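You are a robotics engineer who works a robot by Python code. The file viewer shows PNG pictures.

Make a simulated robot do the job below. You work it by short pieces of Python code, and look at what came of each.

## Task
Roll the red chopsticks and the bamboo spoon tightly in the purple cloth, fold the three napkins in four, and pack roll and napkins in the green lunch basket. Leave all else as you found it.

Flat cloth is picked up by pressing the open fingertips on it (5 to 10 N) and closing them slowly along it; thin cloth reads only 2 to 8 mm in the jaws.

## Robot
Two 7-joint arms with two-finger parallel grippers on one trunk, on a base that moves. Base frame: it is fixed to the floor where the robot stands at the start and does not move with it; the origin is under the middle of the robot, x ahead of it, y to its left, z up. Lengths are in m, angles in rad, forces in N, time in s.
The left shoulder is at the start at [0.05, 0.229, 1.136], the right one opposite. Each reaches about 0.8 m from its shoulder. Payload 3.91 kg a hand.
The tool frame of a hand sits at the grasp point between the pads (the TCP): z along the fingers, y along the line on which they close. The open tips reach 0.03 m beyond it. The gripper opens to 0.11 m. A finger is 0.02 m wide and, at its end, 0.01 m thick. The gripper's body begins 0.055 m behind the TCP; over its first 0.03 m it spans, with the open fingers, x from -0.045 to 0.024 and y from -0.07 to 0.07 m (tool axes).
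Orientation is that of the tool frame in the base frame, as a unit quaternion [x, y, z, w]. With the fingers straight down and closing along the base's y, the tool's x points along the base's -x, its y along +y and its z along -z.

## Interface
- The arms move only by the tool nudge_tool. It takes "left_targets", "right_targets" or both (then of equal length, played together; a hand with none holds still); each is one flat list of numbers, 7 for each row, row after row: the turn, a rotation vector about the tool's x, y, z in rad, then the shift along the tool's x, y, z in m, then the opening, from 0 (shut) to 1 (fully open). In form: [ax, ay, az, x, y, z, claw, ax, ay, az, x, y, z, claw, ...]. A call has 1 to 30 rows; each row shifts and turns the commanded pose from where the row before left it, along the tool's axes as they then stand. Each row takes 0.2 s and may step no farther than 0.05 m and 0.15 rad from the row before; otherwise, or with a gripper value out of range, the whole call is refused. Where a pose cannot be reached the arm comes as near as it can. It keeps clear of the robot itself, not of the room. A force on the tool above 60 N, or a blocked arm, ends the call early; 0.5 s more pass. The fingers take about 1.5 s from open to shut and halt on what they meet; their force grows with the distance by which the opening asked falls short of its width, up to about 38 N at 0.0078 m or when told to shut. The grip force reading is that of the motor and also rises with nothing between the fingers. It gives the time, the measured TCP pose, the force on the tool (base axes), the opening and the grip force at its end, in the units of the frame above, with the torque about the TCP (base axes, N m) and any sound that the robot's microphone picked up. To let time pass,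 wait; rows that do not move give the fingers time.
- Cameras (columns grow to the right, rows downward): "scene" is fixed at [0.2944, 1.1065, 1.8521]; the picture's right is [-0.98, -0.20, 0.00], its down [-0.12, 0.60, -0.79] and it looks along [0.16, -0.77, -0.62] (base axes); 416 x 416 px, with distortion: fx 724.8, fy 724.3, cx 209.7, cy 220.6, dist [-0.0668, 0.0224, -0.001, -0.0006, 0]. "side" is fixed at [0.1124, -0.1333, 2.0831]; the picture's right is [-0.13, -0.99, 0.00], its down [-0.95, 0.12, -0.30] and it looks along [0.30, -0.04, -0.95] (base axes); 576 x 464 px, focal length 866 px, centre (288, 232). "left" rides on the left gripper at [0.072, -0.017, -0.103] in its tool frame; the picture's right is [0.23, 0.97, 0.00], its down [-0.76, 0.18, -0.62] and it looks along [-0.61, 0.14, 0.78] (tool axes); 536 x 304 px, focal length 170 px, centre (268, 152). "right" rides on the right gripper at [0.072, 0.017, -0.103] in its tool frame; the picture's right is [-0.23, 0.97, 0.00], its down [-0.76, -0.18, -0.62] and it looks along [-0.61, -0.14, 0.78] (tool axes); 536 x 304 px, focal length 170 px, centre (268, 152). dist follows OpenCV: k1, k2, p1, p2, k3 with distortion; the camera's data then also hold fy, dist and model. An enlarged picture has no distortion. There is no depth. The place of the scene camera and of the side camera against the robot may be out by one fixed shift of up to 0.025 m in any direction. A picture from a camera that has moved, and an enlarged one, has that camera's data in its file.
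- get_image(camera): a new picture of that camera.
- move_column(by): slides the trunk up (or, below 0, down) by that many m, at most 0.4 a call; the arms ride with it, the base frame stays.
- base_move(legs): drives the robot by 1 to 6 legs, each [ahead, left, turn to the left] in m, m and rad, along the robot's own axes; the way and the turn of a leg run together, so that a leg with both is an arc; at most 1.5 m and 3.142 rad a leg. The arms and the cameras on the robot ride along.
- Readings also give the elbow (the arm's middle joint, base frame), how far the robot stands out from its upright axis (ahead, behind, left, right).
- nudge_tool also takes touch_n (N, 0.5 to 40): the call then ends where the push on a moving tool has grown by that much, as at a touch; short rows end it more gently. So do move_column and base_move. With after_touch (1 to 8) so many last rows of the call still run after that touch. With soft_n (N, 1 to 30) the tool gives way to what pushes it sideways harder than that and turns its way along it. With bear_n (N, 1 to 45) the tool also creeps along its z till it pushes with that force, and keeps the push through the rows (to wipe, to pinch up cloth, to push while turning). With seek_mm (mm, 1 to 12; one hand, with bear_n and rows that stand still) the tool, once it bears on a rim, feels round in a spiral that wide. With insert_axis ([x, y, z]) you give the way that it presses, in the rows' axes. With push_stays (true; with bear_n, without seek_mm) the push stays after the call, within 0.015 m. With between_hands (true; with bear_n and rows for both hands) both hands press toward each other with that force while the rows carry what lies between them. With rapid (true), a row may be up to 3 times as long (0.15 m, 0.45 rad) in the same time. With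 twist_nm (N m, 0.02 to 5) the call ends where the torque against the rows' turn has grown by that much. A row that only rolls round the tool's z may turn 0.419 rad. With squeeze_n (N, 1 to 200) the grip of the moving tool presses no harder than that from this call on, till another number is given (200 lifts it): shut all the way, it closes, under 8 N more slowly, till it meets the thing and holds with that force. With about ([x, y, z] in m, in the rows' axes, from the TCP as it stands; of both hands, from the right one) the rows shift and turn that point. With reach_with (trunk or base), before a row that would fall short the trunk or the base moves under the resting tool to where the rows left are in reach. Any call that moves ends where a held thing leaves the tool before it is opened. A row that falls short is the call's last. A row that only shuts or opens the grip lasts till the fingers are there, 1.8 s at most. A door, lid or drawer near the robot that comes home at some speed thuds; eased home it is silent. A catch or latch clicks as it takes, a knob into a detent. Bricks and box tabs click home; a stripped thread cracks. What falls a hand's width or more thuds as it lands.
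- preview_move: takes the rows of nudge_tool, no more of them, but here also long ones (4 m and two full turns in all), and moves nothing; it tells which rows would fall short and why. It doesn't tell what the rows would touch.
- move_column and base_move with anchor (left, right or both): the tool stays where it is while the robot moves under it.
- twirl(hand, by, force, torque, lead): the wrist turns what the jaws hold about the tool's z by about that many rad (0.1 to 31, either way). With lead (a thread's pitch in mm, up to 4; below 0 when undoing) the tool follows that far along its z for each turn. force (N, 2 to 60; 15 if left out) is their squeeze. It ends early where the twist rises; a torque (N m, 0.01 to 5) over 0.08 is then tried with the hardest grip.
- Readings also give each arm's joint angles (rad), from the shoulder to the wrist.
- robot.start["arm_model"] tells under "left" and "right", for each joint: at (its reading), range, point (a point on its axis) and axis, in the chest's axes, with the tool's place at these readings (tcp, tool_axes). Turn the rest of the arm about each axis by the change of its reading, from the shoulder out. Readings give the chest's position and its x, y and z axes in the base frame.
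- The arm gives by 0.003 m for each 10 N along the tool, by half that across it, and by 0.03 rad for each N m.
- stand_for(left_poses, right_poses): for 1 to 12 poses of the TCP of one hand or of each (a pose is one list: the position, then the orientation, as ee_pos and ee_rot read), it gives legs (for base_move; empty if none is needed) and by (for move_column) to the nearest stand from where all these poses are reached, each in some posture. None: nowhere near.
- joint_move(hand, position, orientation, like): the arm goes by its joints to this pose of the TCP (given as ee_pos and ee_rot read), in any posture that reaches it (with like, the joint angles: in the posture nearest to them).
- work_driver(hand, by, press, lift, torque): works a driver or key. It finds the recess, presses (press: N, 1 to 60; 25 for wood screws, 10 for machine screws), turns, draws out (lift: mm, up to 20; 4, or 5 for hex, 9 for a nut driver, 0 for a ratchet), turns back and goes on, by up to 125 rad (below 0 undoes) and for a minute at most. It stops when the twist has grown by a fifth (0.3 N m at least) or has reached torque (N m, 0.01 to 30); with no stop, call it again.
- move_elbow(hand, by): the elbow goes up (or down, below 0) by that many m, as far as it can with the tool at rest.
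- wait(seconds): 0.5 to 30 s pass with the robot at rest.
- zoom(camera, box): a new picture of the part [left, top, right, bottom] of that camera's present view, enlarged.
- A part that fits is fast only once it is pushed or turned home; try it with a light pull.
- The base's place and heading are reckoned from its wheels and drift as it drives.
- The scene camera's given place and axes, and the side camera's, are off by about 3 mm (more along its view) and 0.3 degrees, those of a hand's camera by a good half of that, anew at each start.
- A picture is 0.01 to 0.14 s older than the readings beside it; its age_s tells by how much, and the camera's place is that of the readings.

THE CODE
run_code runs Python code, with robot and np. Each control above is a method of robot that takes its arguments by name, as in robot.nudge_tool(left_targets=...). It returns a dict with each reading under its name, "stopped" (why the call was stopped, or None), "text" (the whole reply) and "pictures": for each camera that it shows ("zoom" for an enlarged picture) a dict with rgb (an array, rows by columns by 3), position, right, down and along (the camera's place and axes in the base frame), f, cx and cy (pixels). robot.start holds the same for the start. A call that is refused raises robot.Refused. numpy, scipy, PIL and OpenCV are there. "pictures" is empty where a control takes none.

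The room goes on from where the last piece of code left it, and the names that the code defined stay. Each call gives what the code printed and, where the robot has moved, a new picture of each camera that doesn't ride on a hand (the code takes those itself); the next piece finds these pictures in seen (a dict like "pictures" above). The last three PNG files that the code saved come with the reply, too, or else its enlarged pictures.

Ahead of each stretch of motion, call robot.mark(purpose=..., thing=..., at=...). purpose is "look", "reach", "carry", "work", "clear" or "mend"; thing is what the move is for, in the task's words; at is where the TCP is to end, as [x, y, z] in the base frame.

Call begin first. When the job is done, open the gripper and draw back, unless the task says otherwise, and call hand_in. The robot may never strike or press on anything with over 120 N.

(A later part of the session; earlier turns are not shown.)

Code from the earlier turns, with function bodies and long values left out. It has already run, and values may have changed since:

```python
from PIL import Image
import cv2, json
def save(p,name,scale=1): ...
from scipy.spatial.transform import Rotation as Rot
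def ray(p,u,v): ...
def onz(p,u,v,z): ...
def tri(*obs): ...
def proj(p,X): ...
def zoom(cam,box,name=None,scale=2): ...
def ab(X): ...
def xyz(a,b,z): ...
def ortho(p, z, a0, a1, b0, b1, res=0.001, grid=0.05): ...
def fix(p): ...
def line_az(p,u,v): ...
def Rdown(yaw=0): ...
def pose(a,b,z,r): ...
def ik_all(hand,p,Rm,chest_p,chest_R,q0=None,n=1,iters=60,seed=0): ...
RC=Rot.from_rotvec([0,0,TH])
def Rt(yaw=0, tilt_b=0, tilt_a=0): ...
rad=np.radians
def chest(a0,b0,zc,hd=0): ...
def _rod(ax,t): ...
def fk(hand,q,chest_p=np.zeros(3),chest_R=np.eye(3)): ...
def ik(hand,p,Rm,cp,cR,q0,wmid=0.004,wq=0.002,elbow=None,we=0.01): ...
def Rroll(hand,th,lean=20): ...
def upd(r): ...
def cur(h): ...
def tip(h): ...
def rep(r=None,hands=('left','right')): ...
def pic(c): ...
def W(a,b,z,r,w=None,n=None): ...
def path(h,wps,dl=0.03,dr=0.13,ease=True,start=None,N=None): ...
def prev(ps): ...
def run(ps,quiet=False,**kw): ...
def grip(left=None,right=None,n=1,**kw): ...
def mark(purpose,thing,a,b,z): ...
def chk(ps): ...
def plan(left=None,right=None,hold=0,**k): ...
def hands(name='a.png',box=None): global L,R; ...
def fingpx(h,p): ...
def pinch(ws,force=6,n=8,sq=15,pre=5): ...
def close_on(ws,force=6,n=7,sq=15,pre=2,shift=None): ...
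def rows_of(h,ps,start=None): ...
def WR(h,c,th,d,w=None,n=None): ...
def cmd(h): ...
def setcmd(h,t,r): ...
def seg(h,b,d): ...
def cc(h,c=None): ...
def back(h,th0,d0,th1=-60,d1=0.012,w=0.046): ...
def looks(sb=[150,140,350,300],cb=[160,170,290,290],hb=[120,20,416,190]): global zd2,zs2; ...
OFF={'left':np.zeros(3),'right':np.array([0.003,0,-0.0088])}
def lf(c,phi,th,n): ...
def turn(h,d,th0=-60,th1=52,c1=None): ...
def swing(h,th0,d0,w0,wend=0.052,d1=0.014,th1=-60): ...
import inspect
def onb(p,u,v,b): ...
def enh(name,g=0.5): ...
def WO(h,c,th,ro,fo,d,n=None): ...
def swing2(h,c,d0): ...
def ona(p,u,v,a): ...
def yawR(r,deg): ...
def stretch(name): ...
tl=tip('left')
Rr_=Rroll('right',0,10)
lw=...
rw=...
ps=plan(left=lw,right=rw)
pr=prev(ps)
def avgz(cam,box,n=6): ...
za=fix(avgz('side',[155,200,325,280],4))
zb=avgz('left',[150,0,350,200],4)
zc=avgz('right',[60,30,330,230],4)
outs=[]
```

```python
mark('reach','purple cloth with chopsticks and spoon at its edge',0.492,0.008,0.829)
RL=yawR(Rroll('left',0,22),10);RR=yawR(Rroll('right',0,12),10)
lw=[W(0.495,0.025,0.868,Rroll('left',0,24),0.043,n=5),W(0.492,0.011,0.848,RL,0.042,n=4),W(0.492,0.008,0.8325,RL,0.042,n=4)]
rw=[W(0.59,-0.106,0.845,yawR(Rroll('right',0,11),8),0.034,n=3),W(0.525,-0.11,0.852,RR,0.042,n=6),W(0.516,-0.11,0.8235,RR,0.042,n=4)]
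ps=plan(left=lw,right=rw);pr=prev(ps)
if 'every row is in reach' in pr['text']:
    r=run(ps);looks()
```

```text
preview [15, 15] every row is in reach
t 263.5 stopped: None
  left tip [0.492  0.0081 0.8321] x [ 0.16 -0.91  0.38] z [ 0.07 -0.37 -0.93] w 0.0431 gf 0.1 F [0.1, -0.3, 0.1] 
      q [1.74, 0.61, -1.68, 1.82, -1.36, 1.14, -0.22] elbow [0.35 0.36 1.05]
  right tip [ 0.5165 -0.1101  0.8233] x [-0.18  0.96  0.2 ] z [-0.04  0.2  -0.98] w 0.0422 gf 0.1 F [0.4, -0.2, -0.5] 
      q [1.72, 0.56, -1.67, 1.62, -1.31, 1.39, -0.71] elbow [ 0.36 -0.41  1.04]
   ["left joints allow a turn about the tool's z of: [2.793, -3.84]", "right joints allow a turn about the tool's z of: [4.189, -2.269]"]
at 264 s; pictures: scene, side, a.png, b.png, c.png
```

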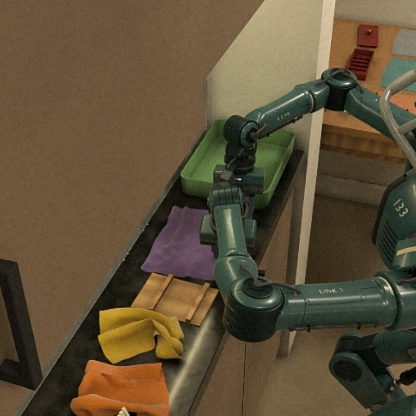

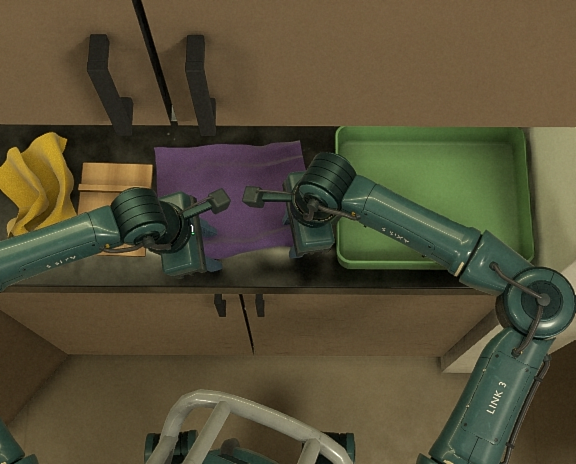

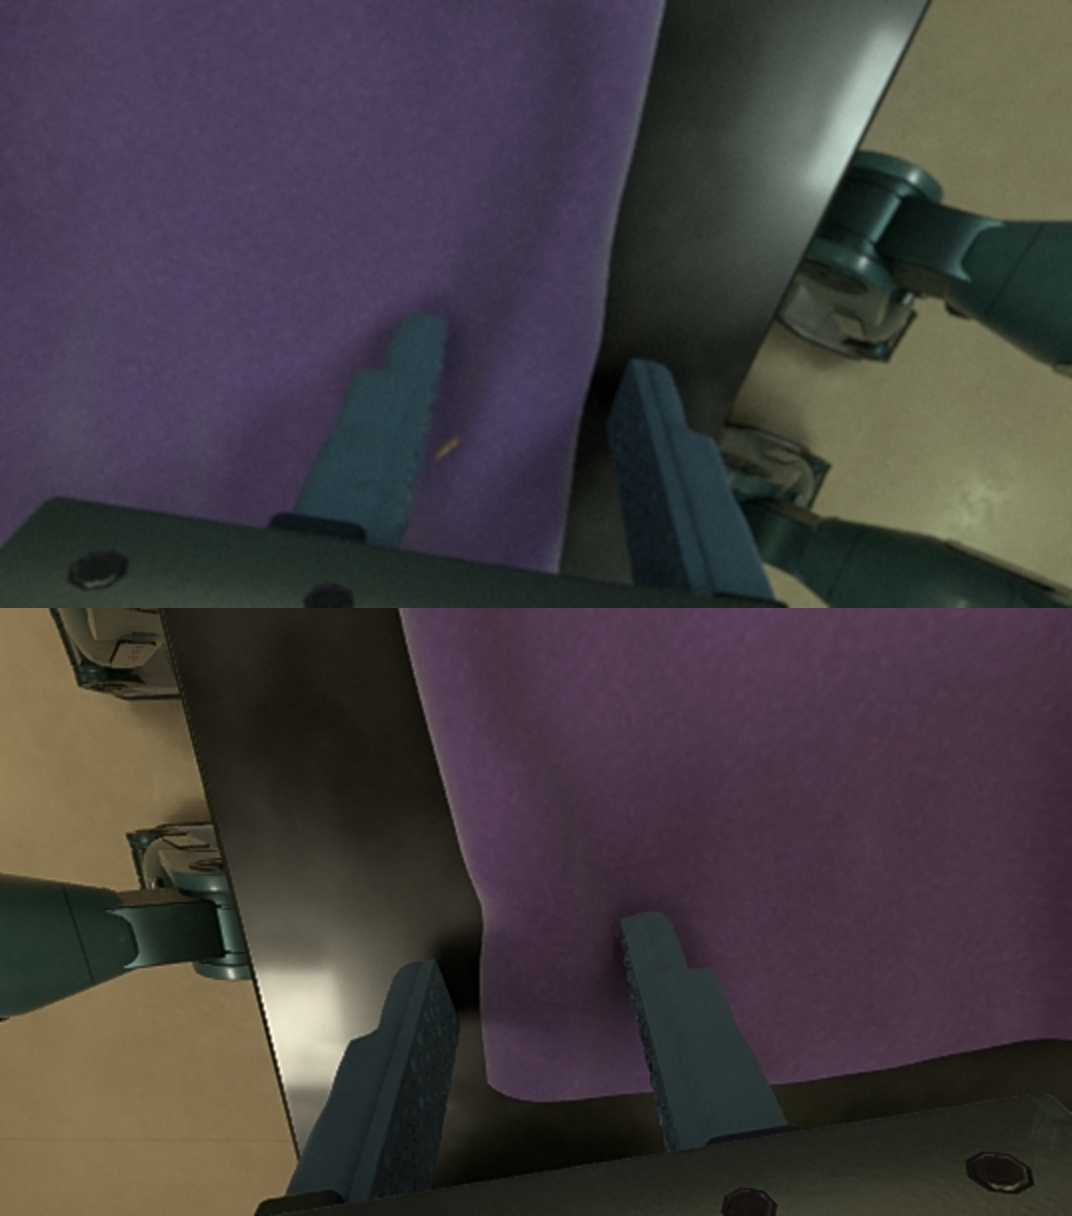

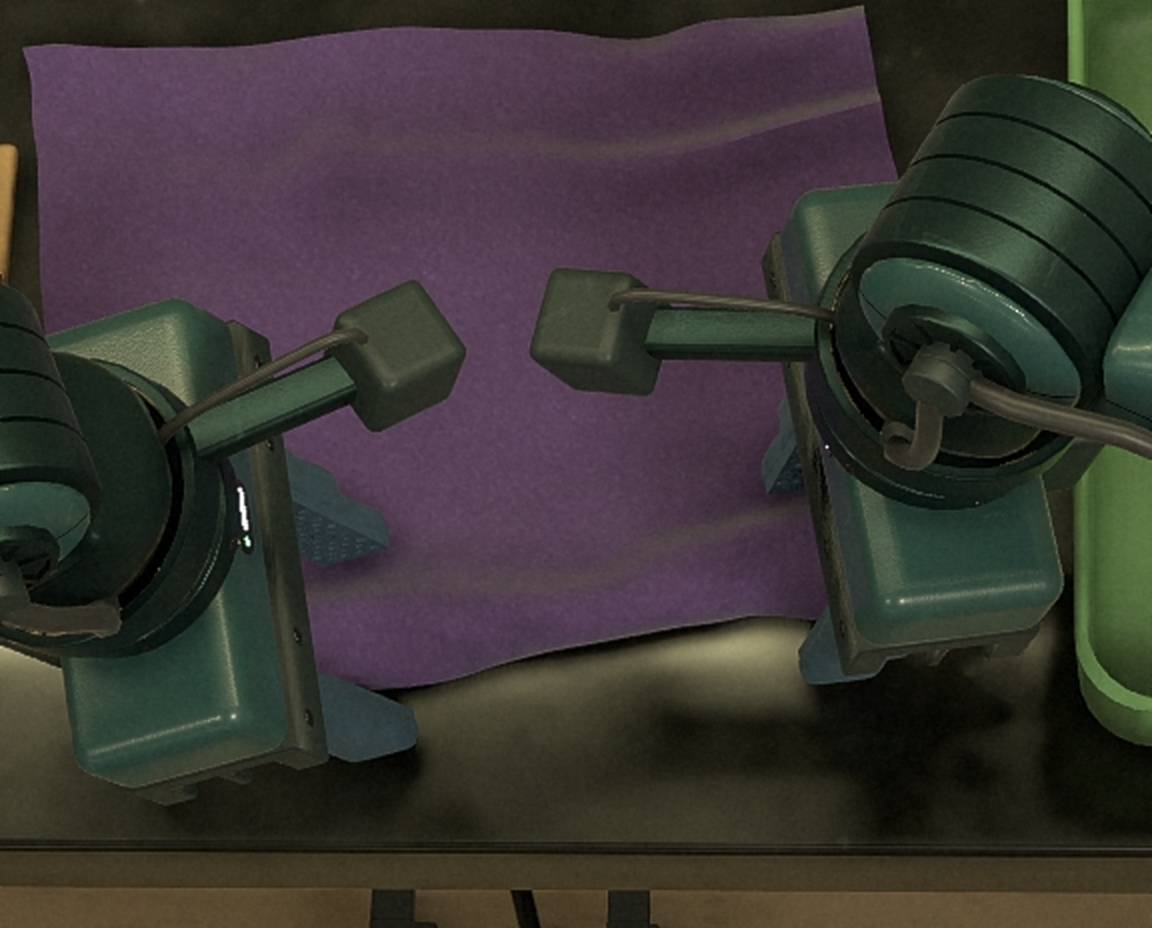

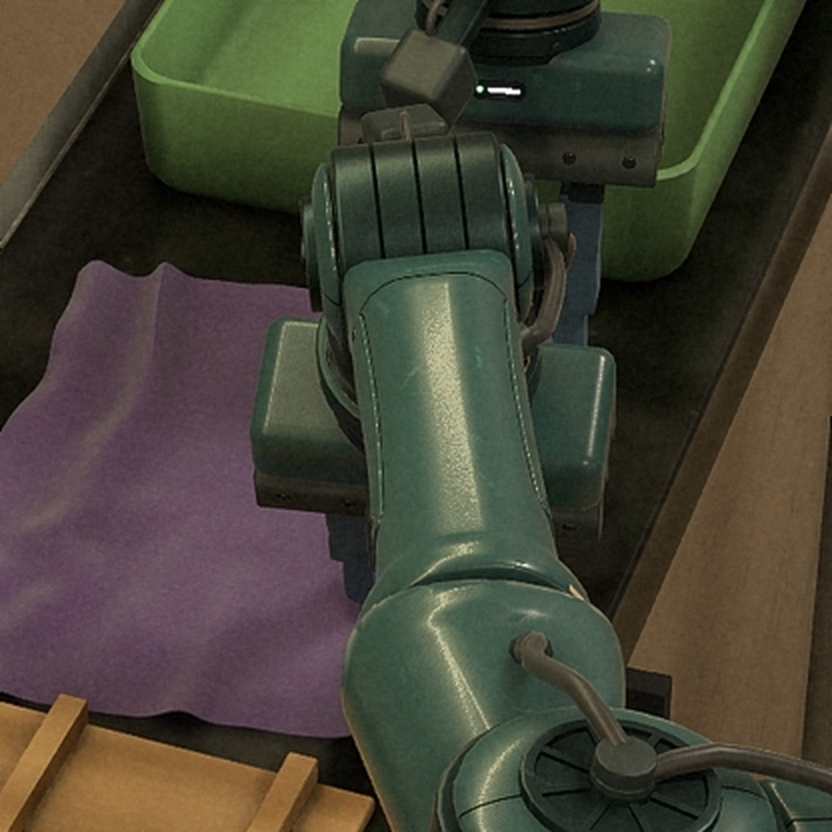

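```python
r=close_on({'left':0.042,'right':0.042},force=2.5,n=8,sq=11,pre=3)
looks()
```

```text
t 268.3 stopped: None
  left tip [0.4916 0.0069 0.8306] x [ 0.16 -0.91  0.38] z [ 0.06 -0.38 -0.92] w 0.0194 gf 6.6 F [-1.7, -0.2, 2.9] 
      q [1.73, 0.61, -1.68, 1.82, -1.36, 1.14, -0.22] elbow [0.35 0.36 1.05]
  right tip [ 0.516  -0.1092  0.8195] x [-0.17  0.96  0.21] z [-0.03  0.2  -0.98] w 0.0213 gf 6.2 F [1.5, 0.6, 2.4] 
      q [1.71, 0.56, -1.67, 1.63, -1.32, 1.38, -0.7] elbow [ 0.36 -0.41  1.04]
   ["left joints allow a turn about the tool's z of: [2.793, -3.84]", "right joints allow a turn about the tool's z of: [4.014, -2.269]"]
at 268 s; pictures: scene, side, a.png, b.png, c.png
```

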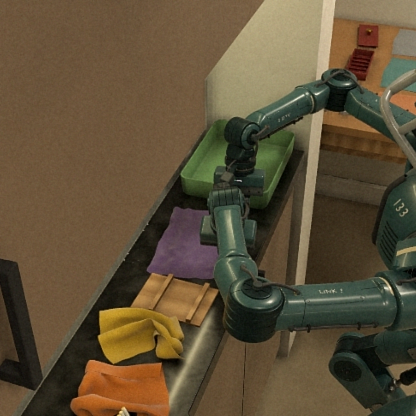

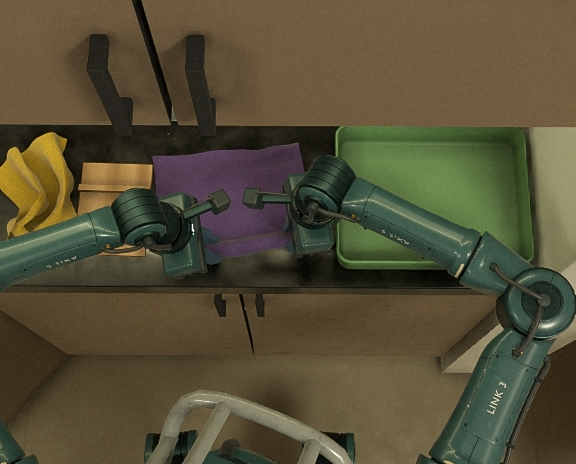

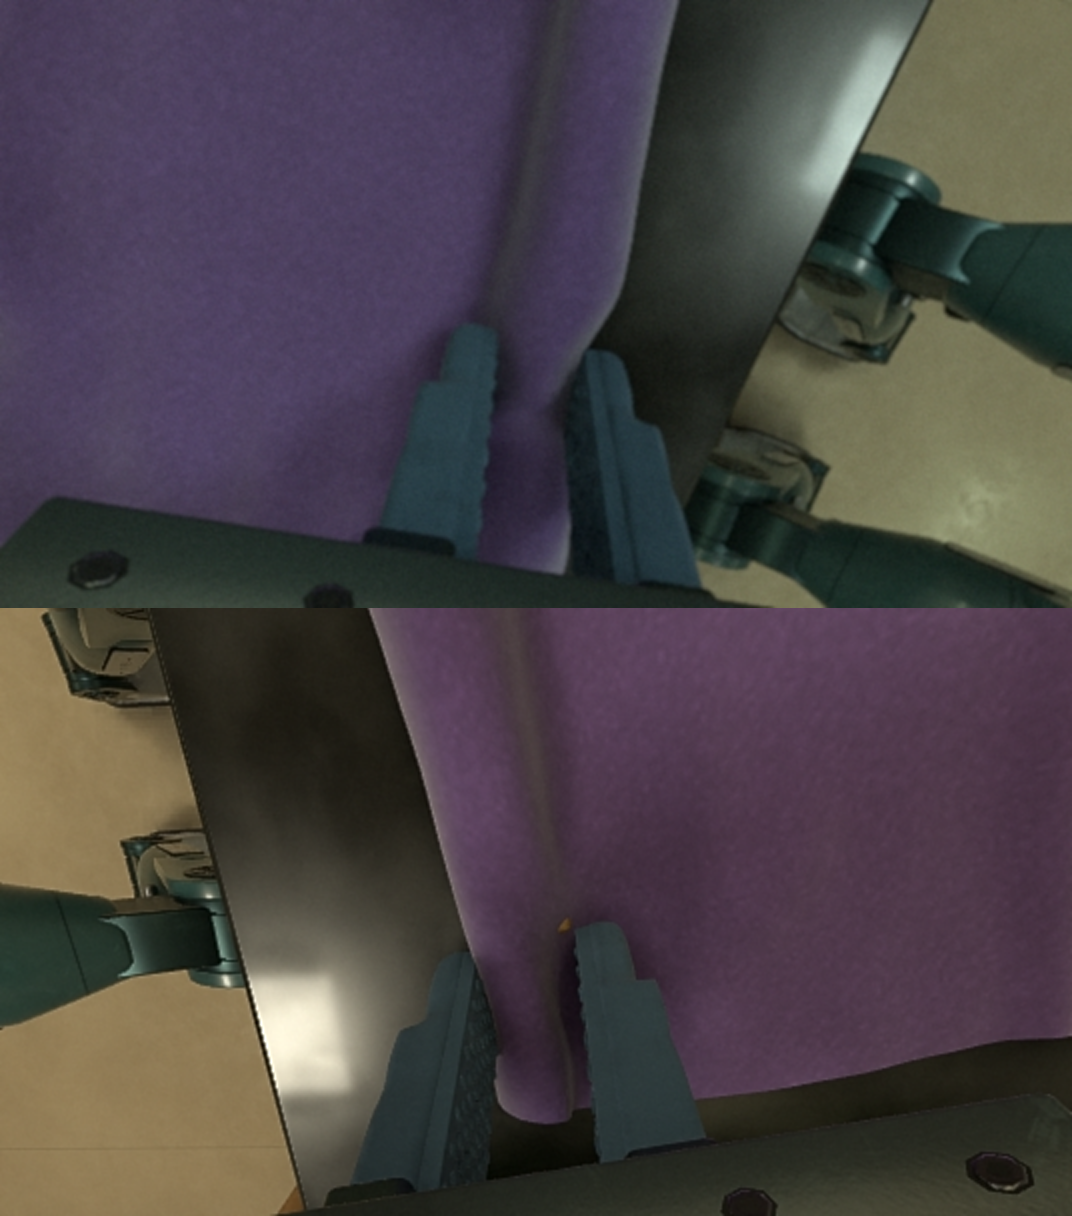

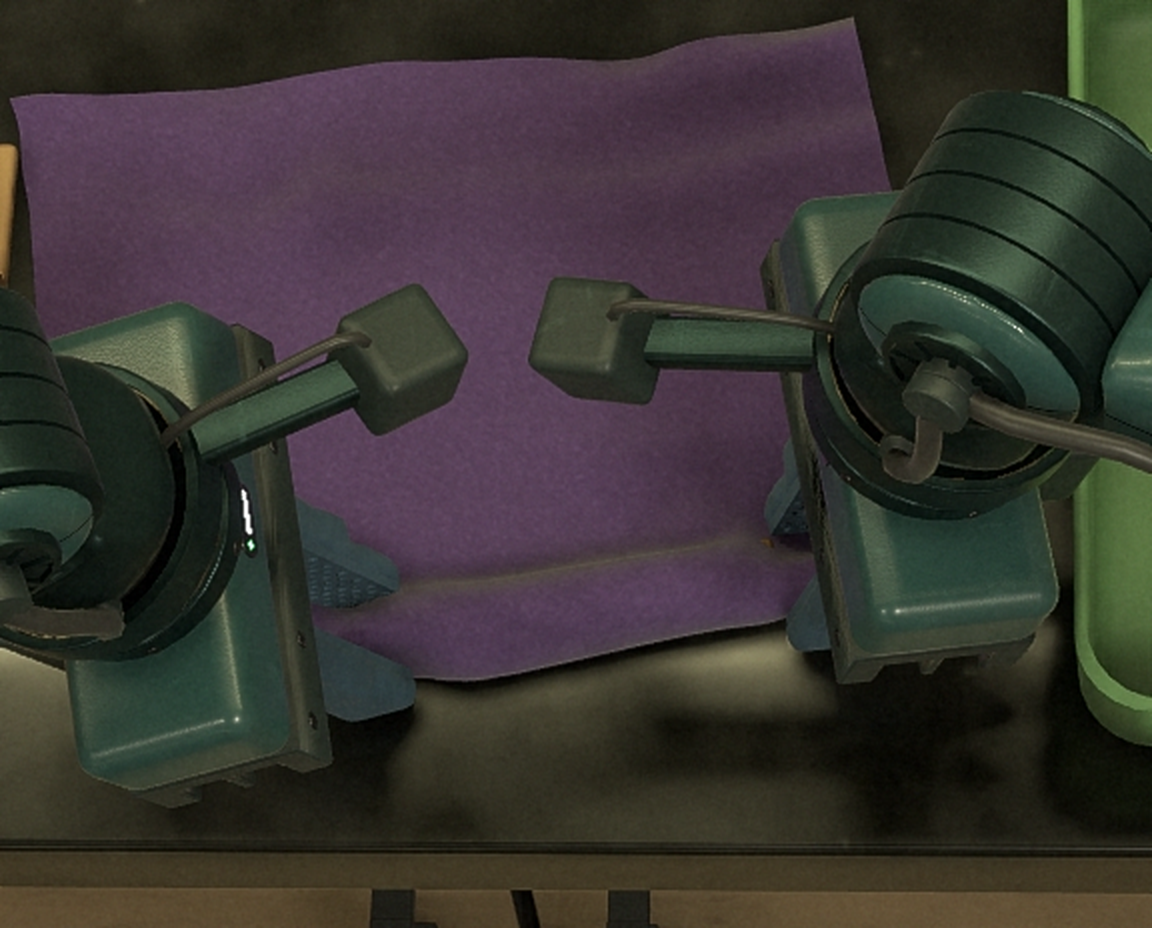

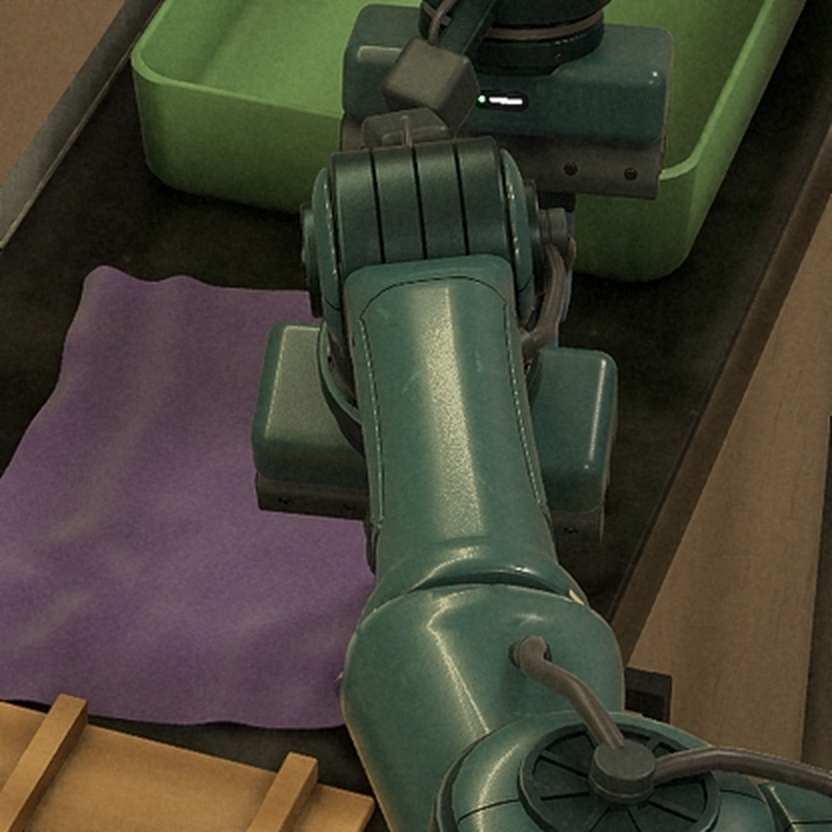

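```python
r=upd(robot.nudge_tool(left_targets=[0,0,0,0,0,-0.0005,0]+[0]*7*4,right_targets=[0,0,0,0,0,-0.0005,0]+[0]*7*4,squeeze_n=14));rep(r)
hands(box=[200,60,340,150])
```

```text
t 269.7 stopped: None
  left tip [0.4913 0.0069 0.8305] x [ 0.16 -0.91  0.38] z [ 0.06 -0.37 -0.93] w 0.0187 gf 11.1 F [-1.6, -0.2, 2.7] 
      q [1.73, 0.61, -1.68, 1.82, -1.36, 1.14, -0.22] elbow [0.35 0.36 1.05]
  right tip [ 0.5164 -0.1091  0.8196] x [-0.17  0.96  0.21] z [-0.04  0.2  -0.98] w 0.0209 gf 11.0 F [1.7, 0.0, 2.0] 
      q [1.71, 0.56, -1.67, 1.62, -1.32, 1.38, -0.7] elbow [ 0.36 -0.41  1.04]
   ["left joints allow a turn about the tool's z of: [2.793, -3.84]", "right joints allow a turn about the tool's z of: [4.014, -2.269]"]
at 270 s; pictures: scene, side, a.png
```

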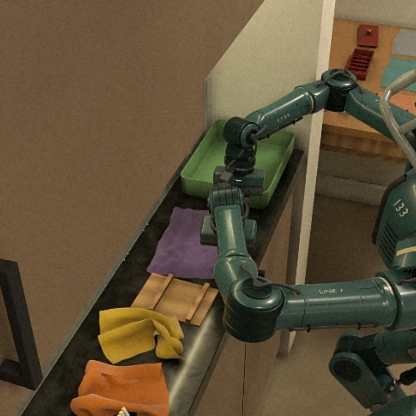

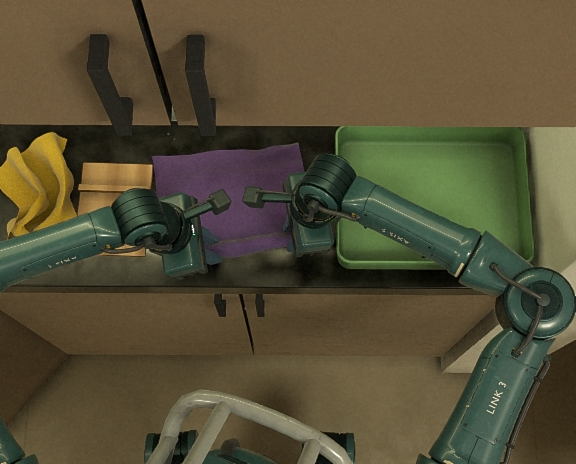

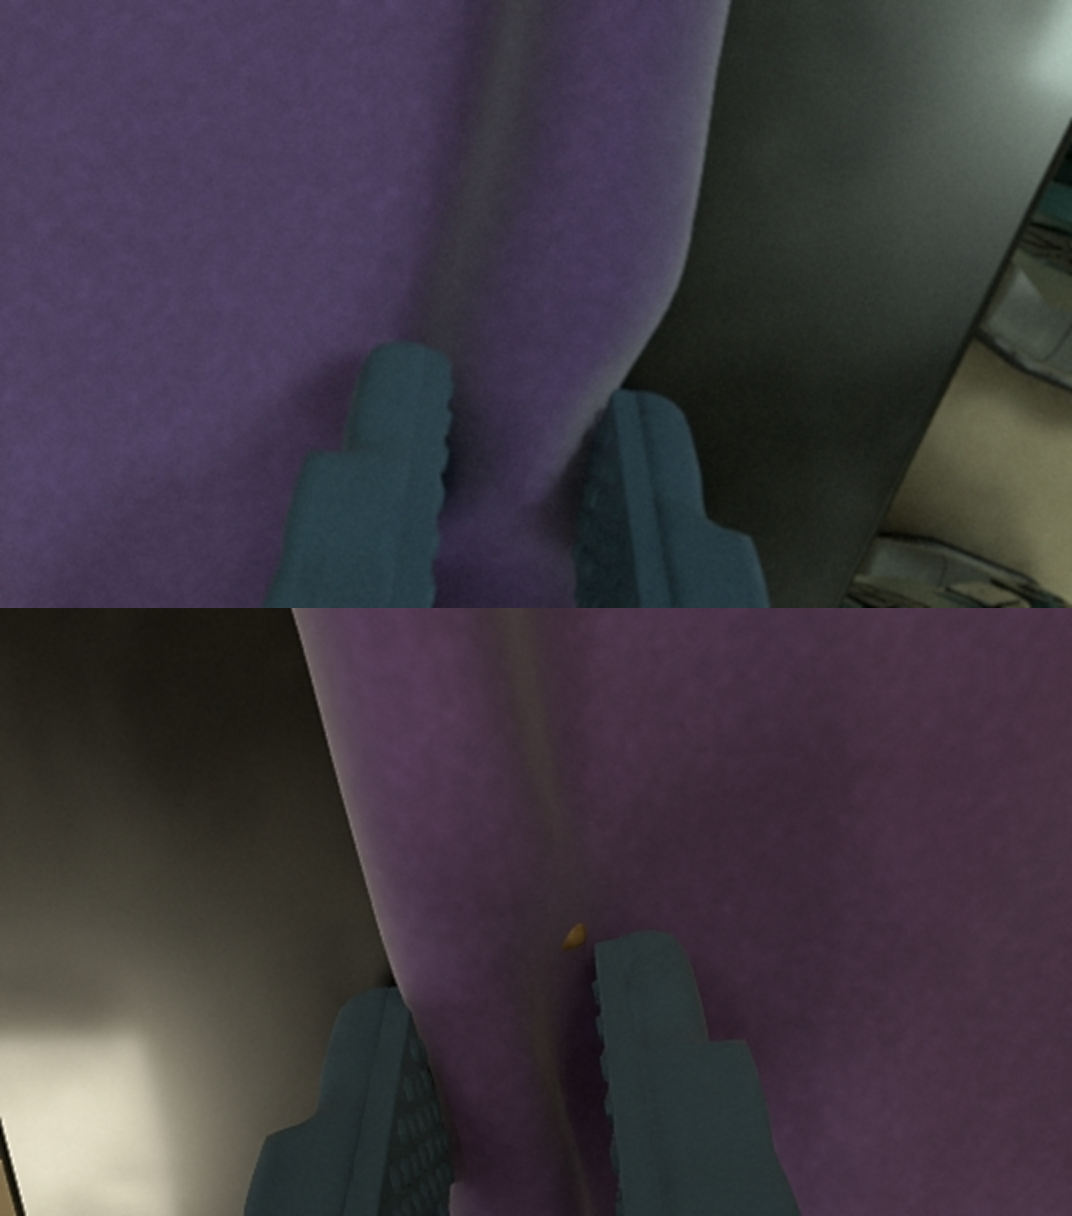

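```python
r=upd(robot.nudge_tool(left_targets=[0]*7*3,right_targets=[0]*7*3,squeeze_n=21));rep(r)
hands(box=[200,60,340,150])
```

```text
t 270.5 stopped: None
  left tip [0.4925 0.0075 0.8306] x [ 0.17 -0.91  0.38] z [ 0.07 -0.38 -0.92] w 0.0185 gf 17.8 F [-0.5, 0.0, 2.8] 
      q [1.73, 0.61, -1.68, 1.82, -1.36, 1.14, -0.21] elbow [0.35 0.36 1.05]
  right tip [ 0.5157 -0.1095  0.8194] x [-0.17  0.96  0.21] z [-0.04  0.2  -0.98] w 0.0114 gf 20.2 F [0.0, 0.1, 2.5] 
      q [1.71, 0.56, -1.67, 1.63, -1.32, 1.38, -0.7] elbow [ 0.36 -0.41  1.04]
   ["left joints allow a turn about the tool's z of: [2.793, -3.84]", "right joints allow a turn about the tool's z of: [4.014, -2.269]"]
at 271 s; pictures: scene, side, a.png
```

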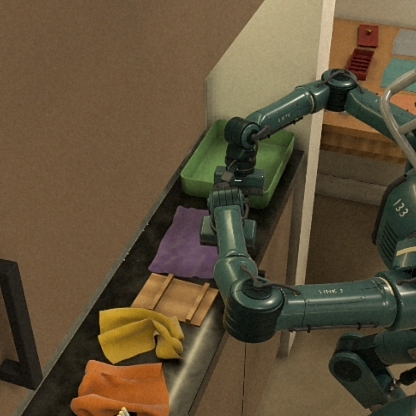

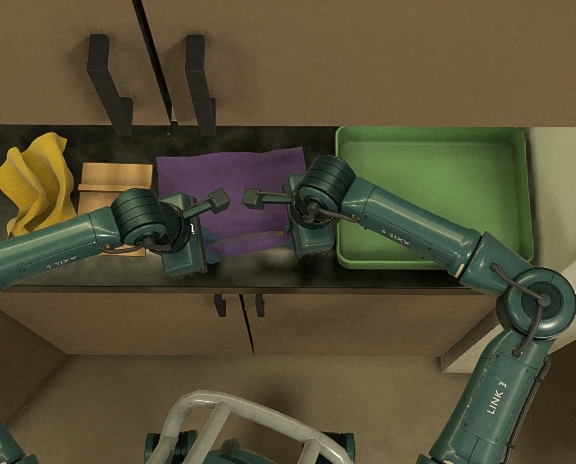

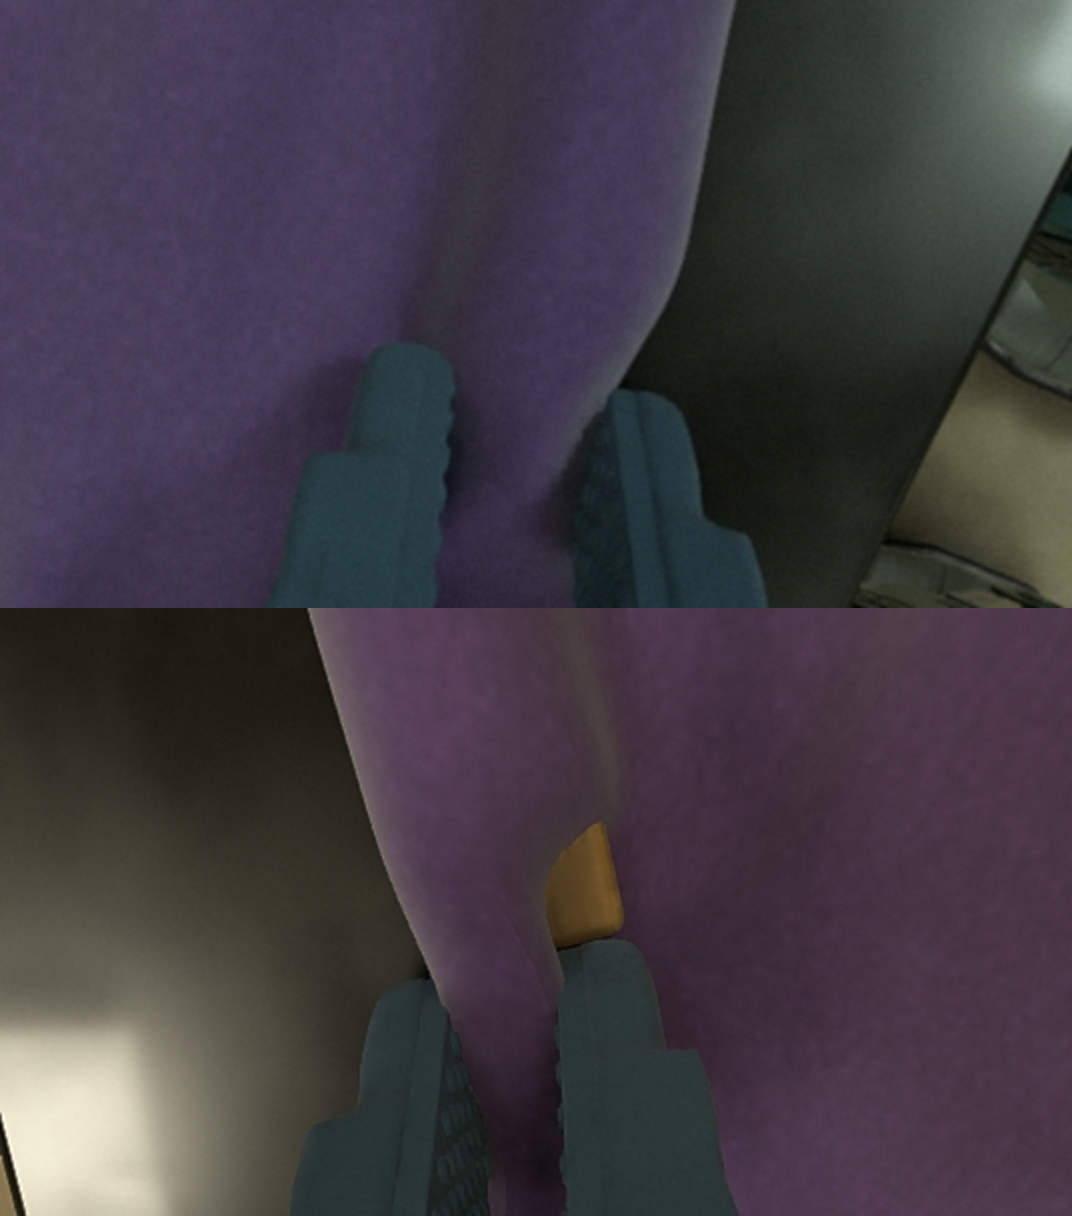

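```python
PAIR={}
def pair0():
    for h in('left','right'):
        p,Rm=cur(h)[:2]
        PAIR[h]=(np.array(tip(h)),Rm if isinstance(Rm,Rot) else Rot.from_matrix(Rm))
    PAIR['m']=(PAIR['left'][0]+PAIR['right'][0]-OFF['right'])/2
def PW(h,m,psi,th,w=0,n=None):
    """the two hands as one body: middle to m (left frame), turned by psi about z, then th about b"""
    t0,r0=PAIR[h];d=t0-OFF[h]-PAIR['m']
    Q=Rot.from_rotvec([0,0,rad(psi)])
    t=np.array(m)+Q.apply(d)+OFF[h]
    r=RC*Rot.from_rotvec([0,rad(th),0])*Q*RC.inv()*r0
    return W(*t,r,w,n)
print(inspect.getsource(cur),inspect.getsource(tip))
pair0();print(PAIR['m'])
mark('work','purple cloth: lift its edge with the utensils to pass the rest under',0.52,-0.045,0.868)
ps=plan(**{h:[PW(h,(0.505,-0.050,0.842),-1,-2,n=3),PW(h,(0.522,-0.046,0.868),-6,-10,n=5)] for h in('left','right')});pr=prev(ps)
if 'every row is in reach' in pr['text']:
    r=run(ps,squeeze_n=15);looks()
```

```text
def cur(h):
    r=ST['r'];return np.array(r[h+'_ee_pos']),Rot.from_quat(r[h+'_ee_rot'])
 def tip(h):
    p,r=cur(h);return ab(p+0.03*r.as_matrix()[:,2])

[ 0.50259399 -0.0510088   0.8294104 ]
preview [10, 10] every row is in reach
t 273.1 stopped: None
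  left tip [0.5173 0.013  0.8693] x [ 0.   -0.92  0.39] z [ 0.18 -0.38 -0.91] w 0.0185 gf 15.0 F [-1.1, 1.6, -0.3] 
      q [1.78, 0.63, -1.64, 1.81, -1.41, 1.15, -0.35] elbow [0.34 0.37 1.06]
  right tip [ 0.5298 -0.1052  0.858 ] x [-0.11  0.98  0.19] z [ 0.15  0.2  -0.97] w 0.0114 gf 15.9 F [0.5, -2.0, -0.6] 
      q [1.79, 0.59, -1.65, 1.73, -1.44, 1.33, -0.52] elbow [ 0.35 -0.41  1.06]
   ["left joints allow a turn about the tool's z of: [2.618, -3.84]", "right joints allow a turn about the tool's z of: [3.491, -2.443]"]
at 273 s; pictures: scene, side, a.png, b.png, c.png
```

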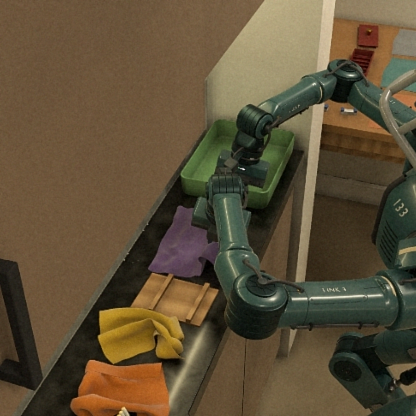

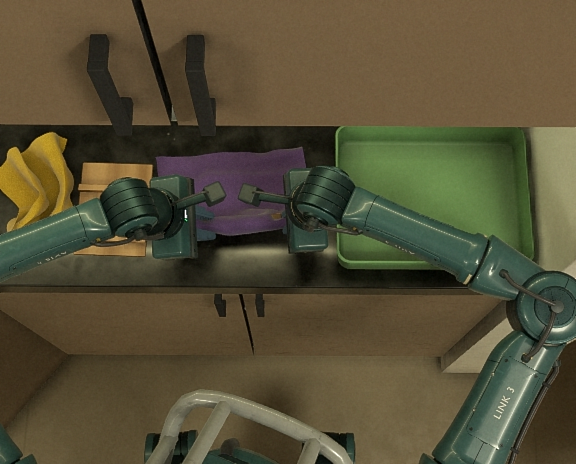

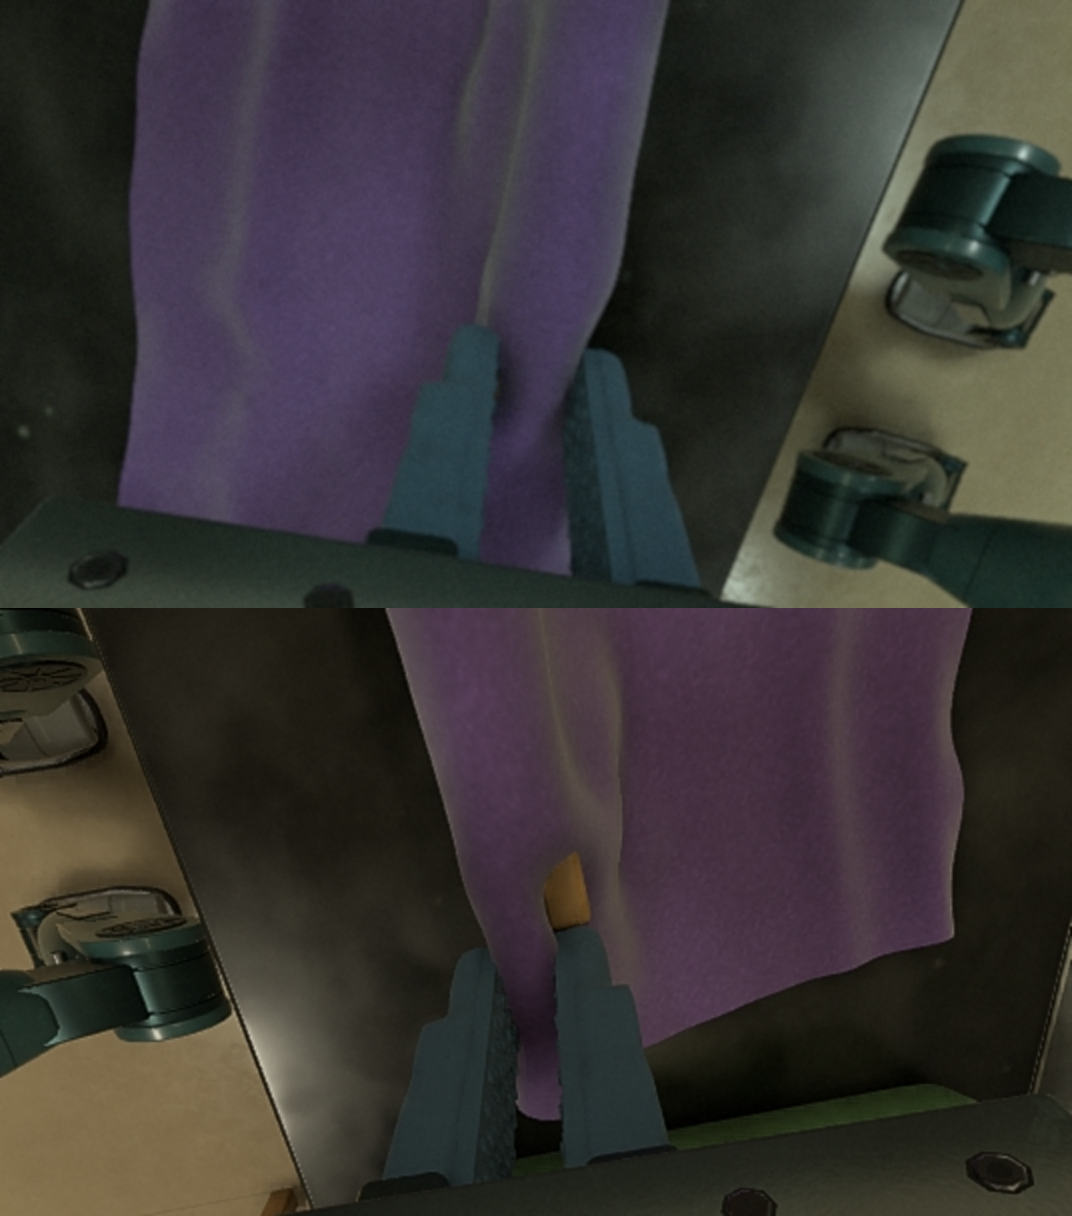

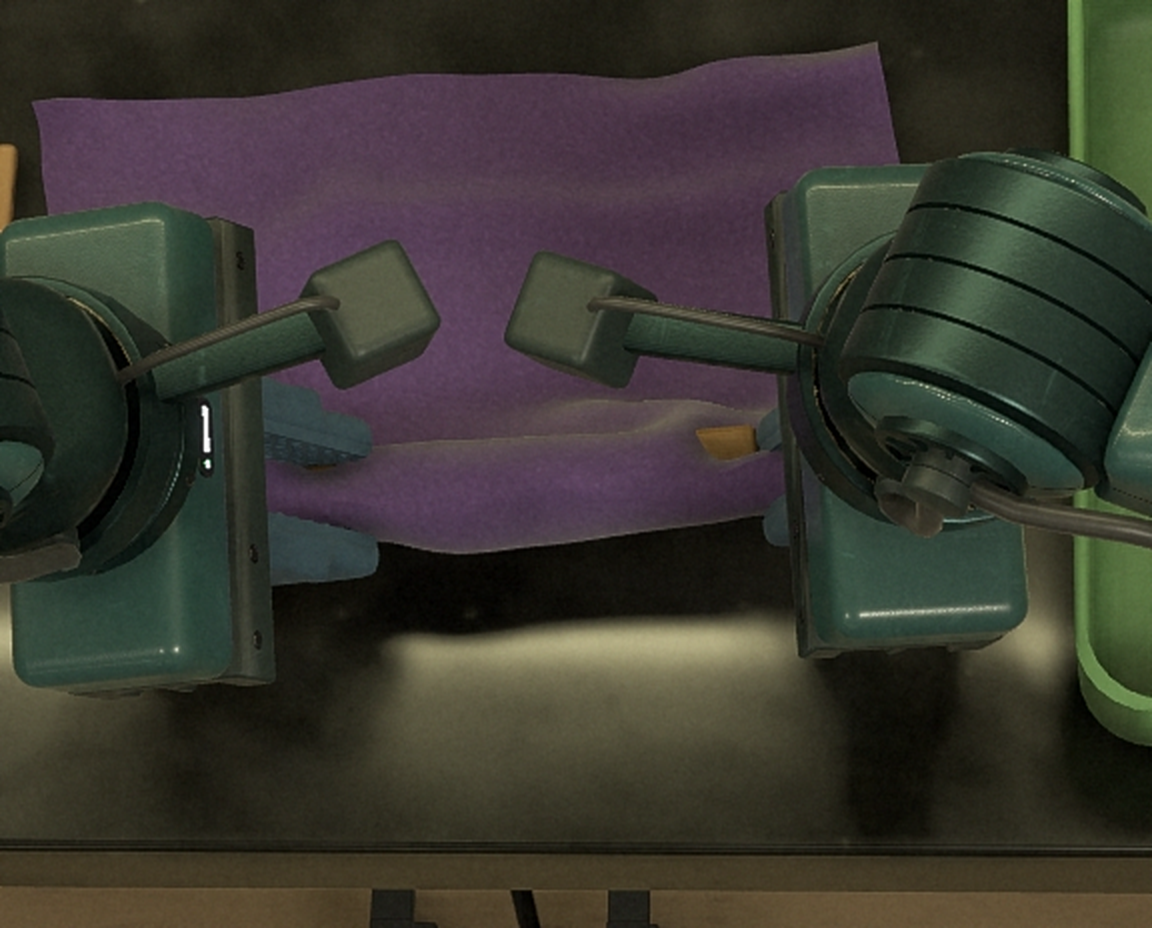

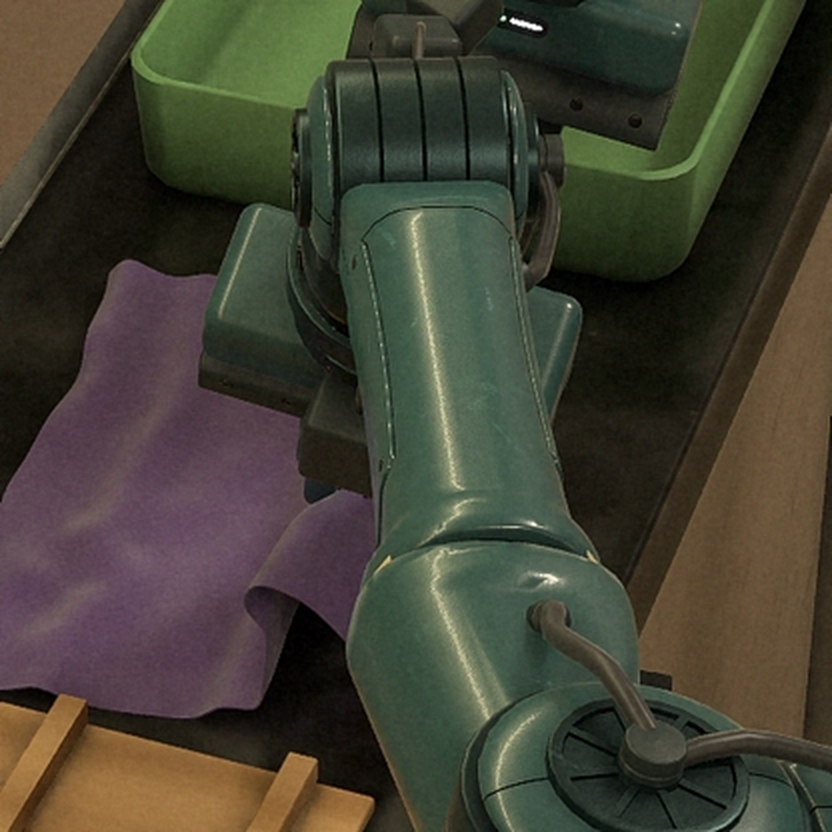

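```python
mark('work','purple cloth: lift its edge with the utensils to pass the rest under',0.47,-0.047,0.99)
ps=plan(**{h:[PW(h,(0.52,-0.047,0.93),-9,-12,n=5),PW(h,(0.47,-0.048,0.992),-10,-10,n=7)] for h in('left','right')});pr=prev(ps)
if 'every row is in reach' in pr['text']:
    r=run(ps);hands();zd2=fix(zoom('side',[150,140,350,300],'b.png'));zs2=fix(zoom('scene',[170,150,310,300],'c.png'))
```

```text
preview [14, 14] every row is in reach
t 276.6 stopped: None
  left tip [0.4687 0.0101 0.9922] x [-0.06 -0.92  0.38] z [ 0.16 -0.38 -0.91] w 0.0183 gf 14.3 F [-3.9, -1.0, -1.6] 
      q [2.0, 0.62, -1.49, 1.82, -1.18, 1.37, -0.34] elbow [0.33 0.37 1.12]
  right tip [ 0.4734 -0.1071  0.9827] x [-0.04  0.98  0.21] z [ 0.18  0.21 -0.96] w 0.0114 gf 15.5 F [4.3, 0.8, 0.3] 
      q [2.02, 0.63, -1.51, 1.82, -1.23, 1.53, -0.35] elbow [ 0.33 -0.42  1.12]
   ["left joints allow a turn about the tool's z of: [2.618, -4.014]", "right joints allow a turn about the tool's z of: [3.84, -2.618]"]
at 278 s; pictures: scene, side, a.png, b.png, c.png
```

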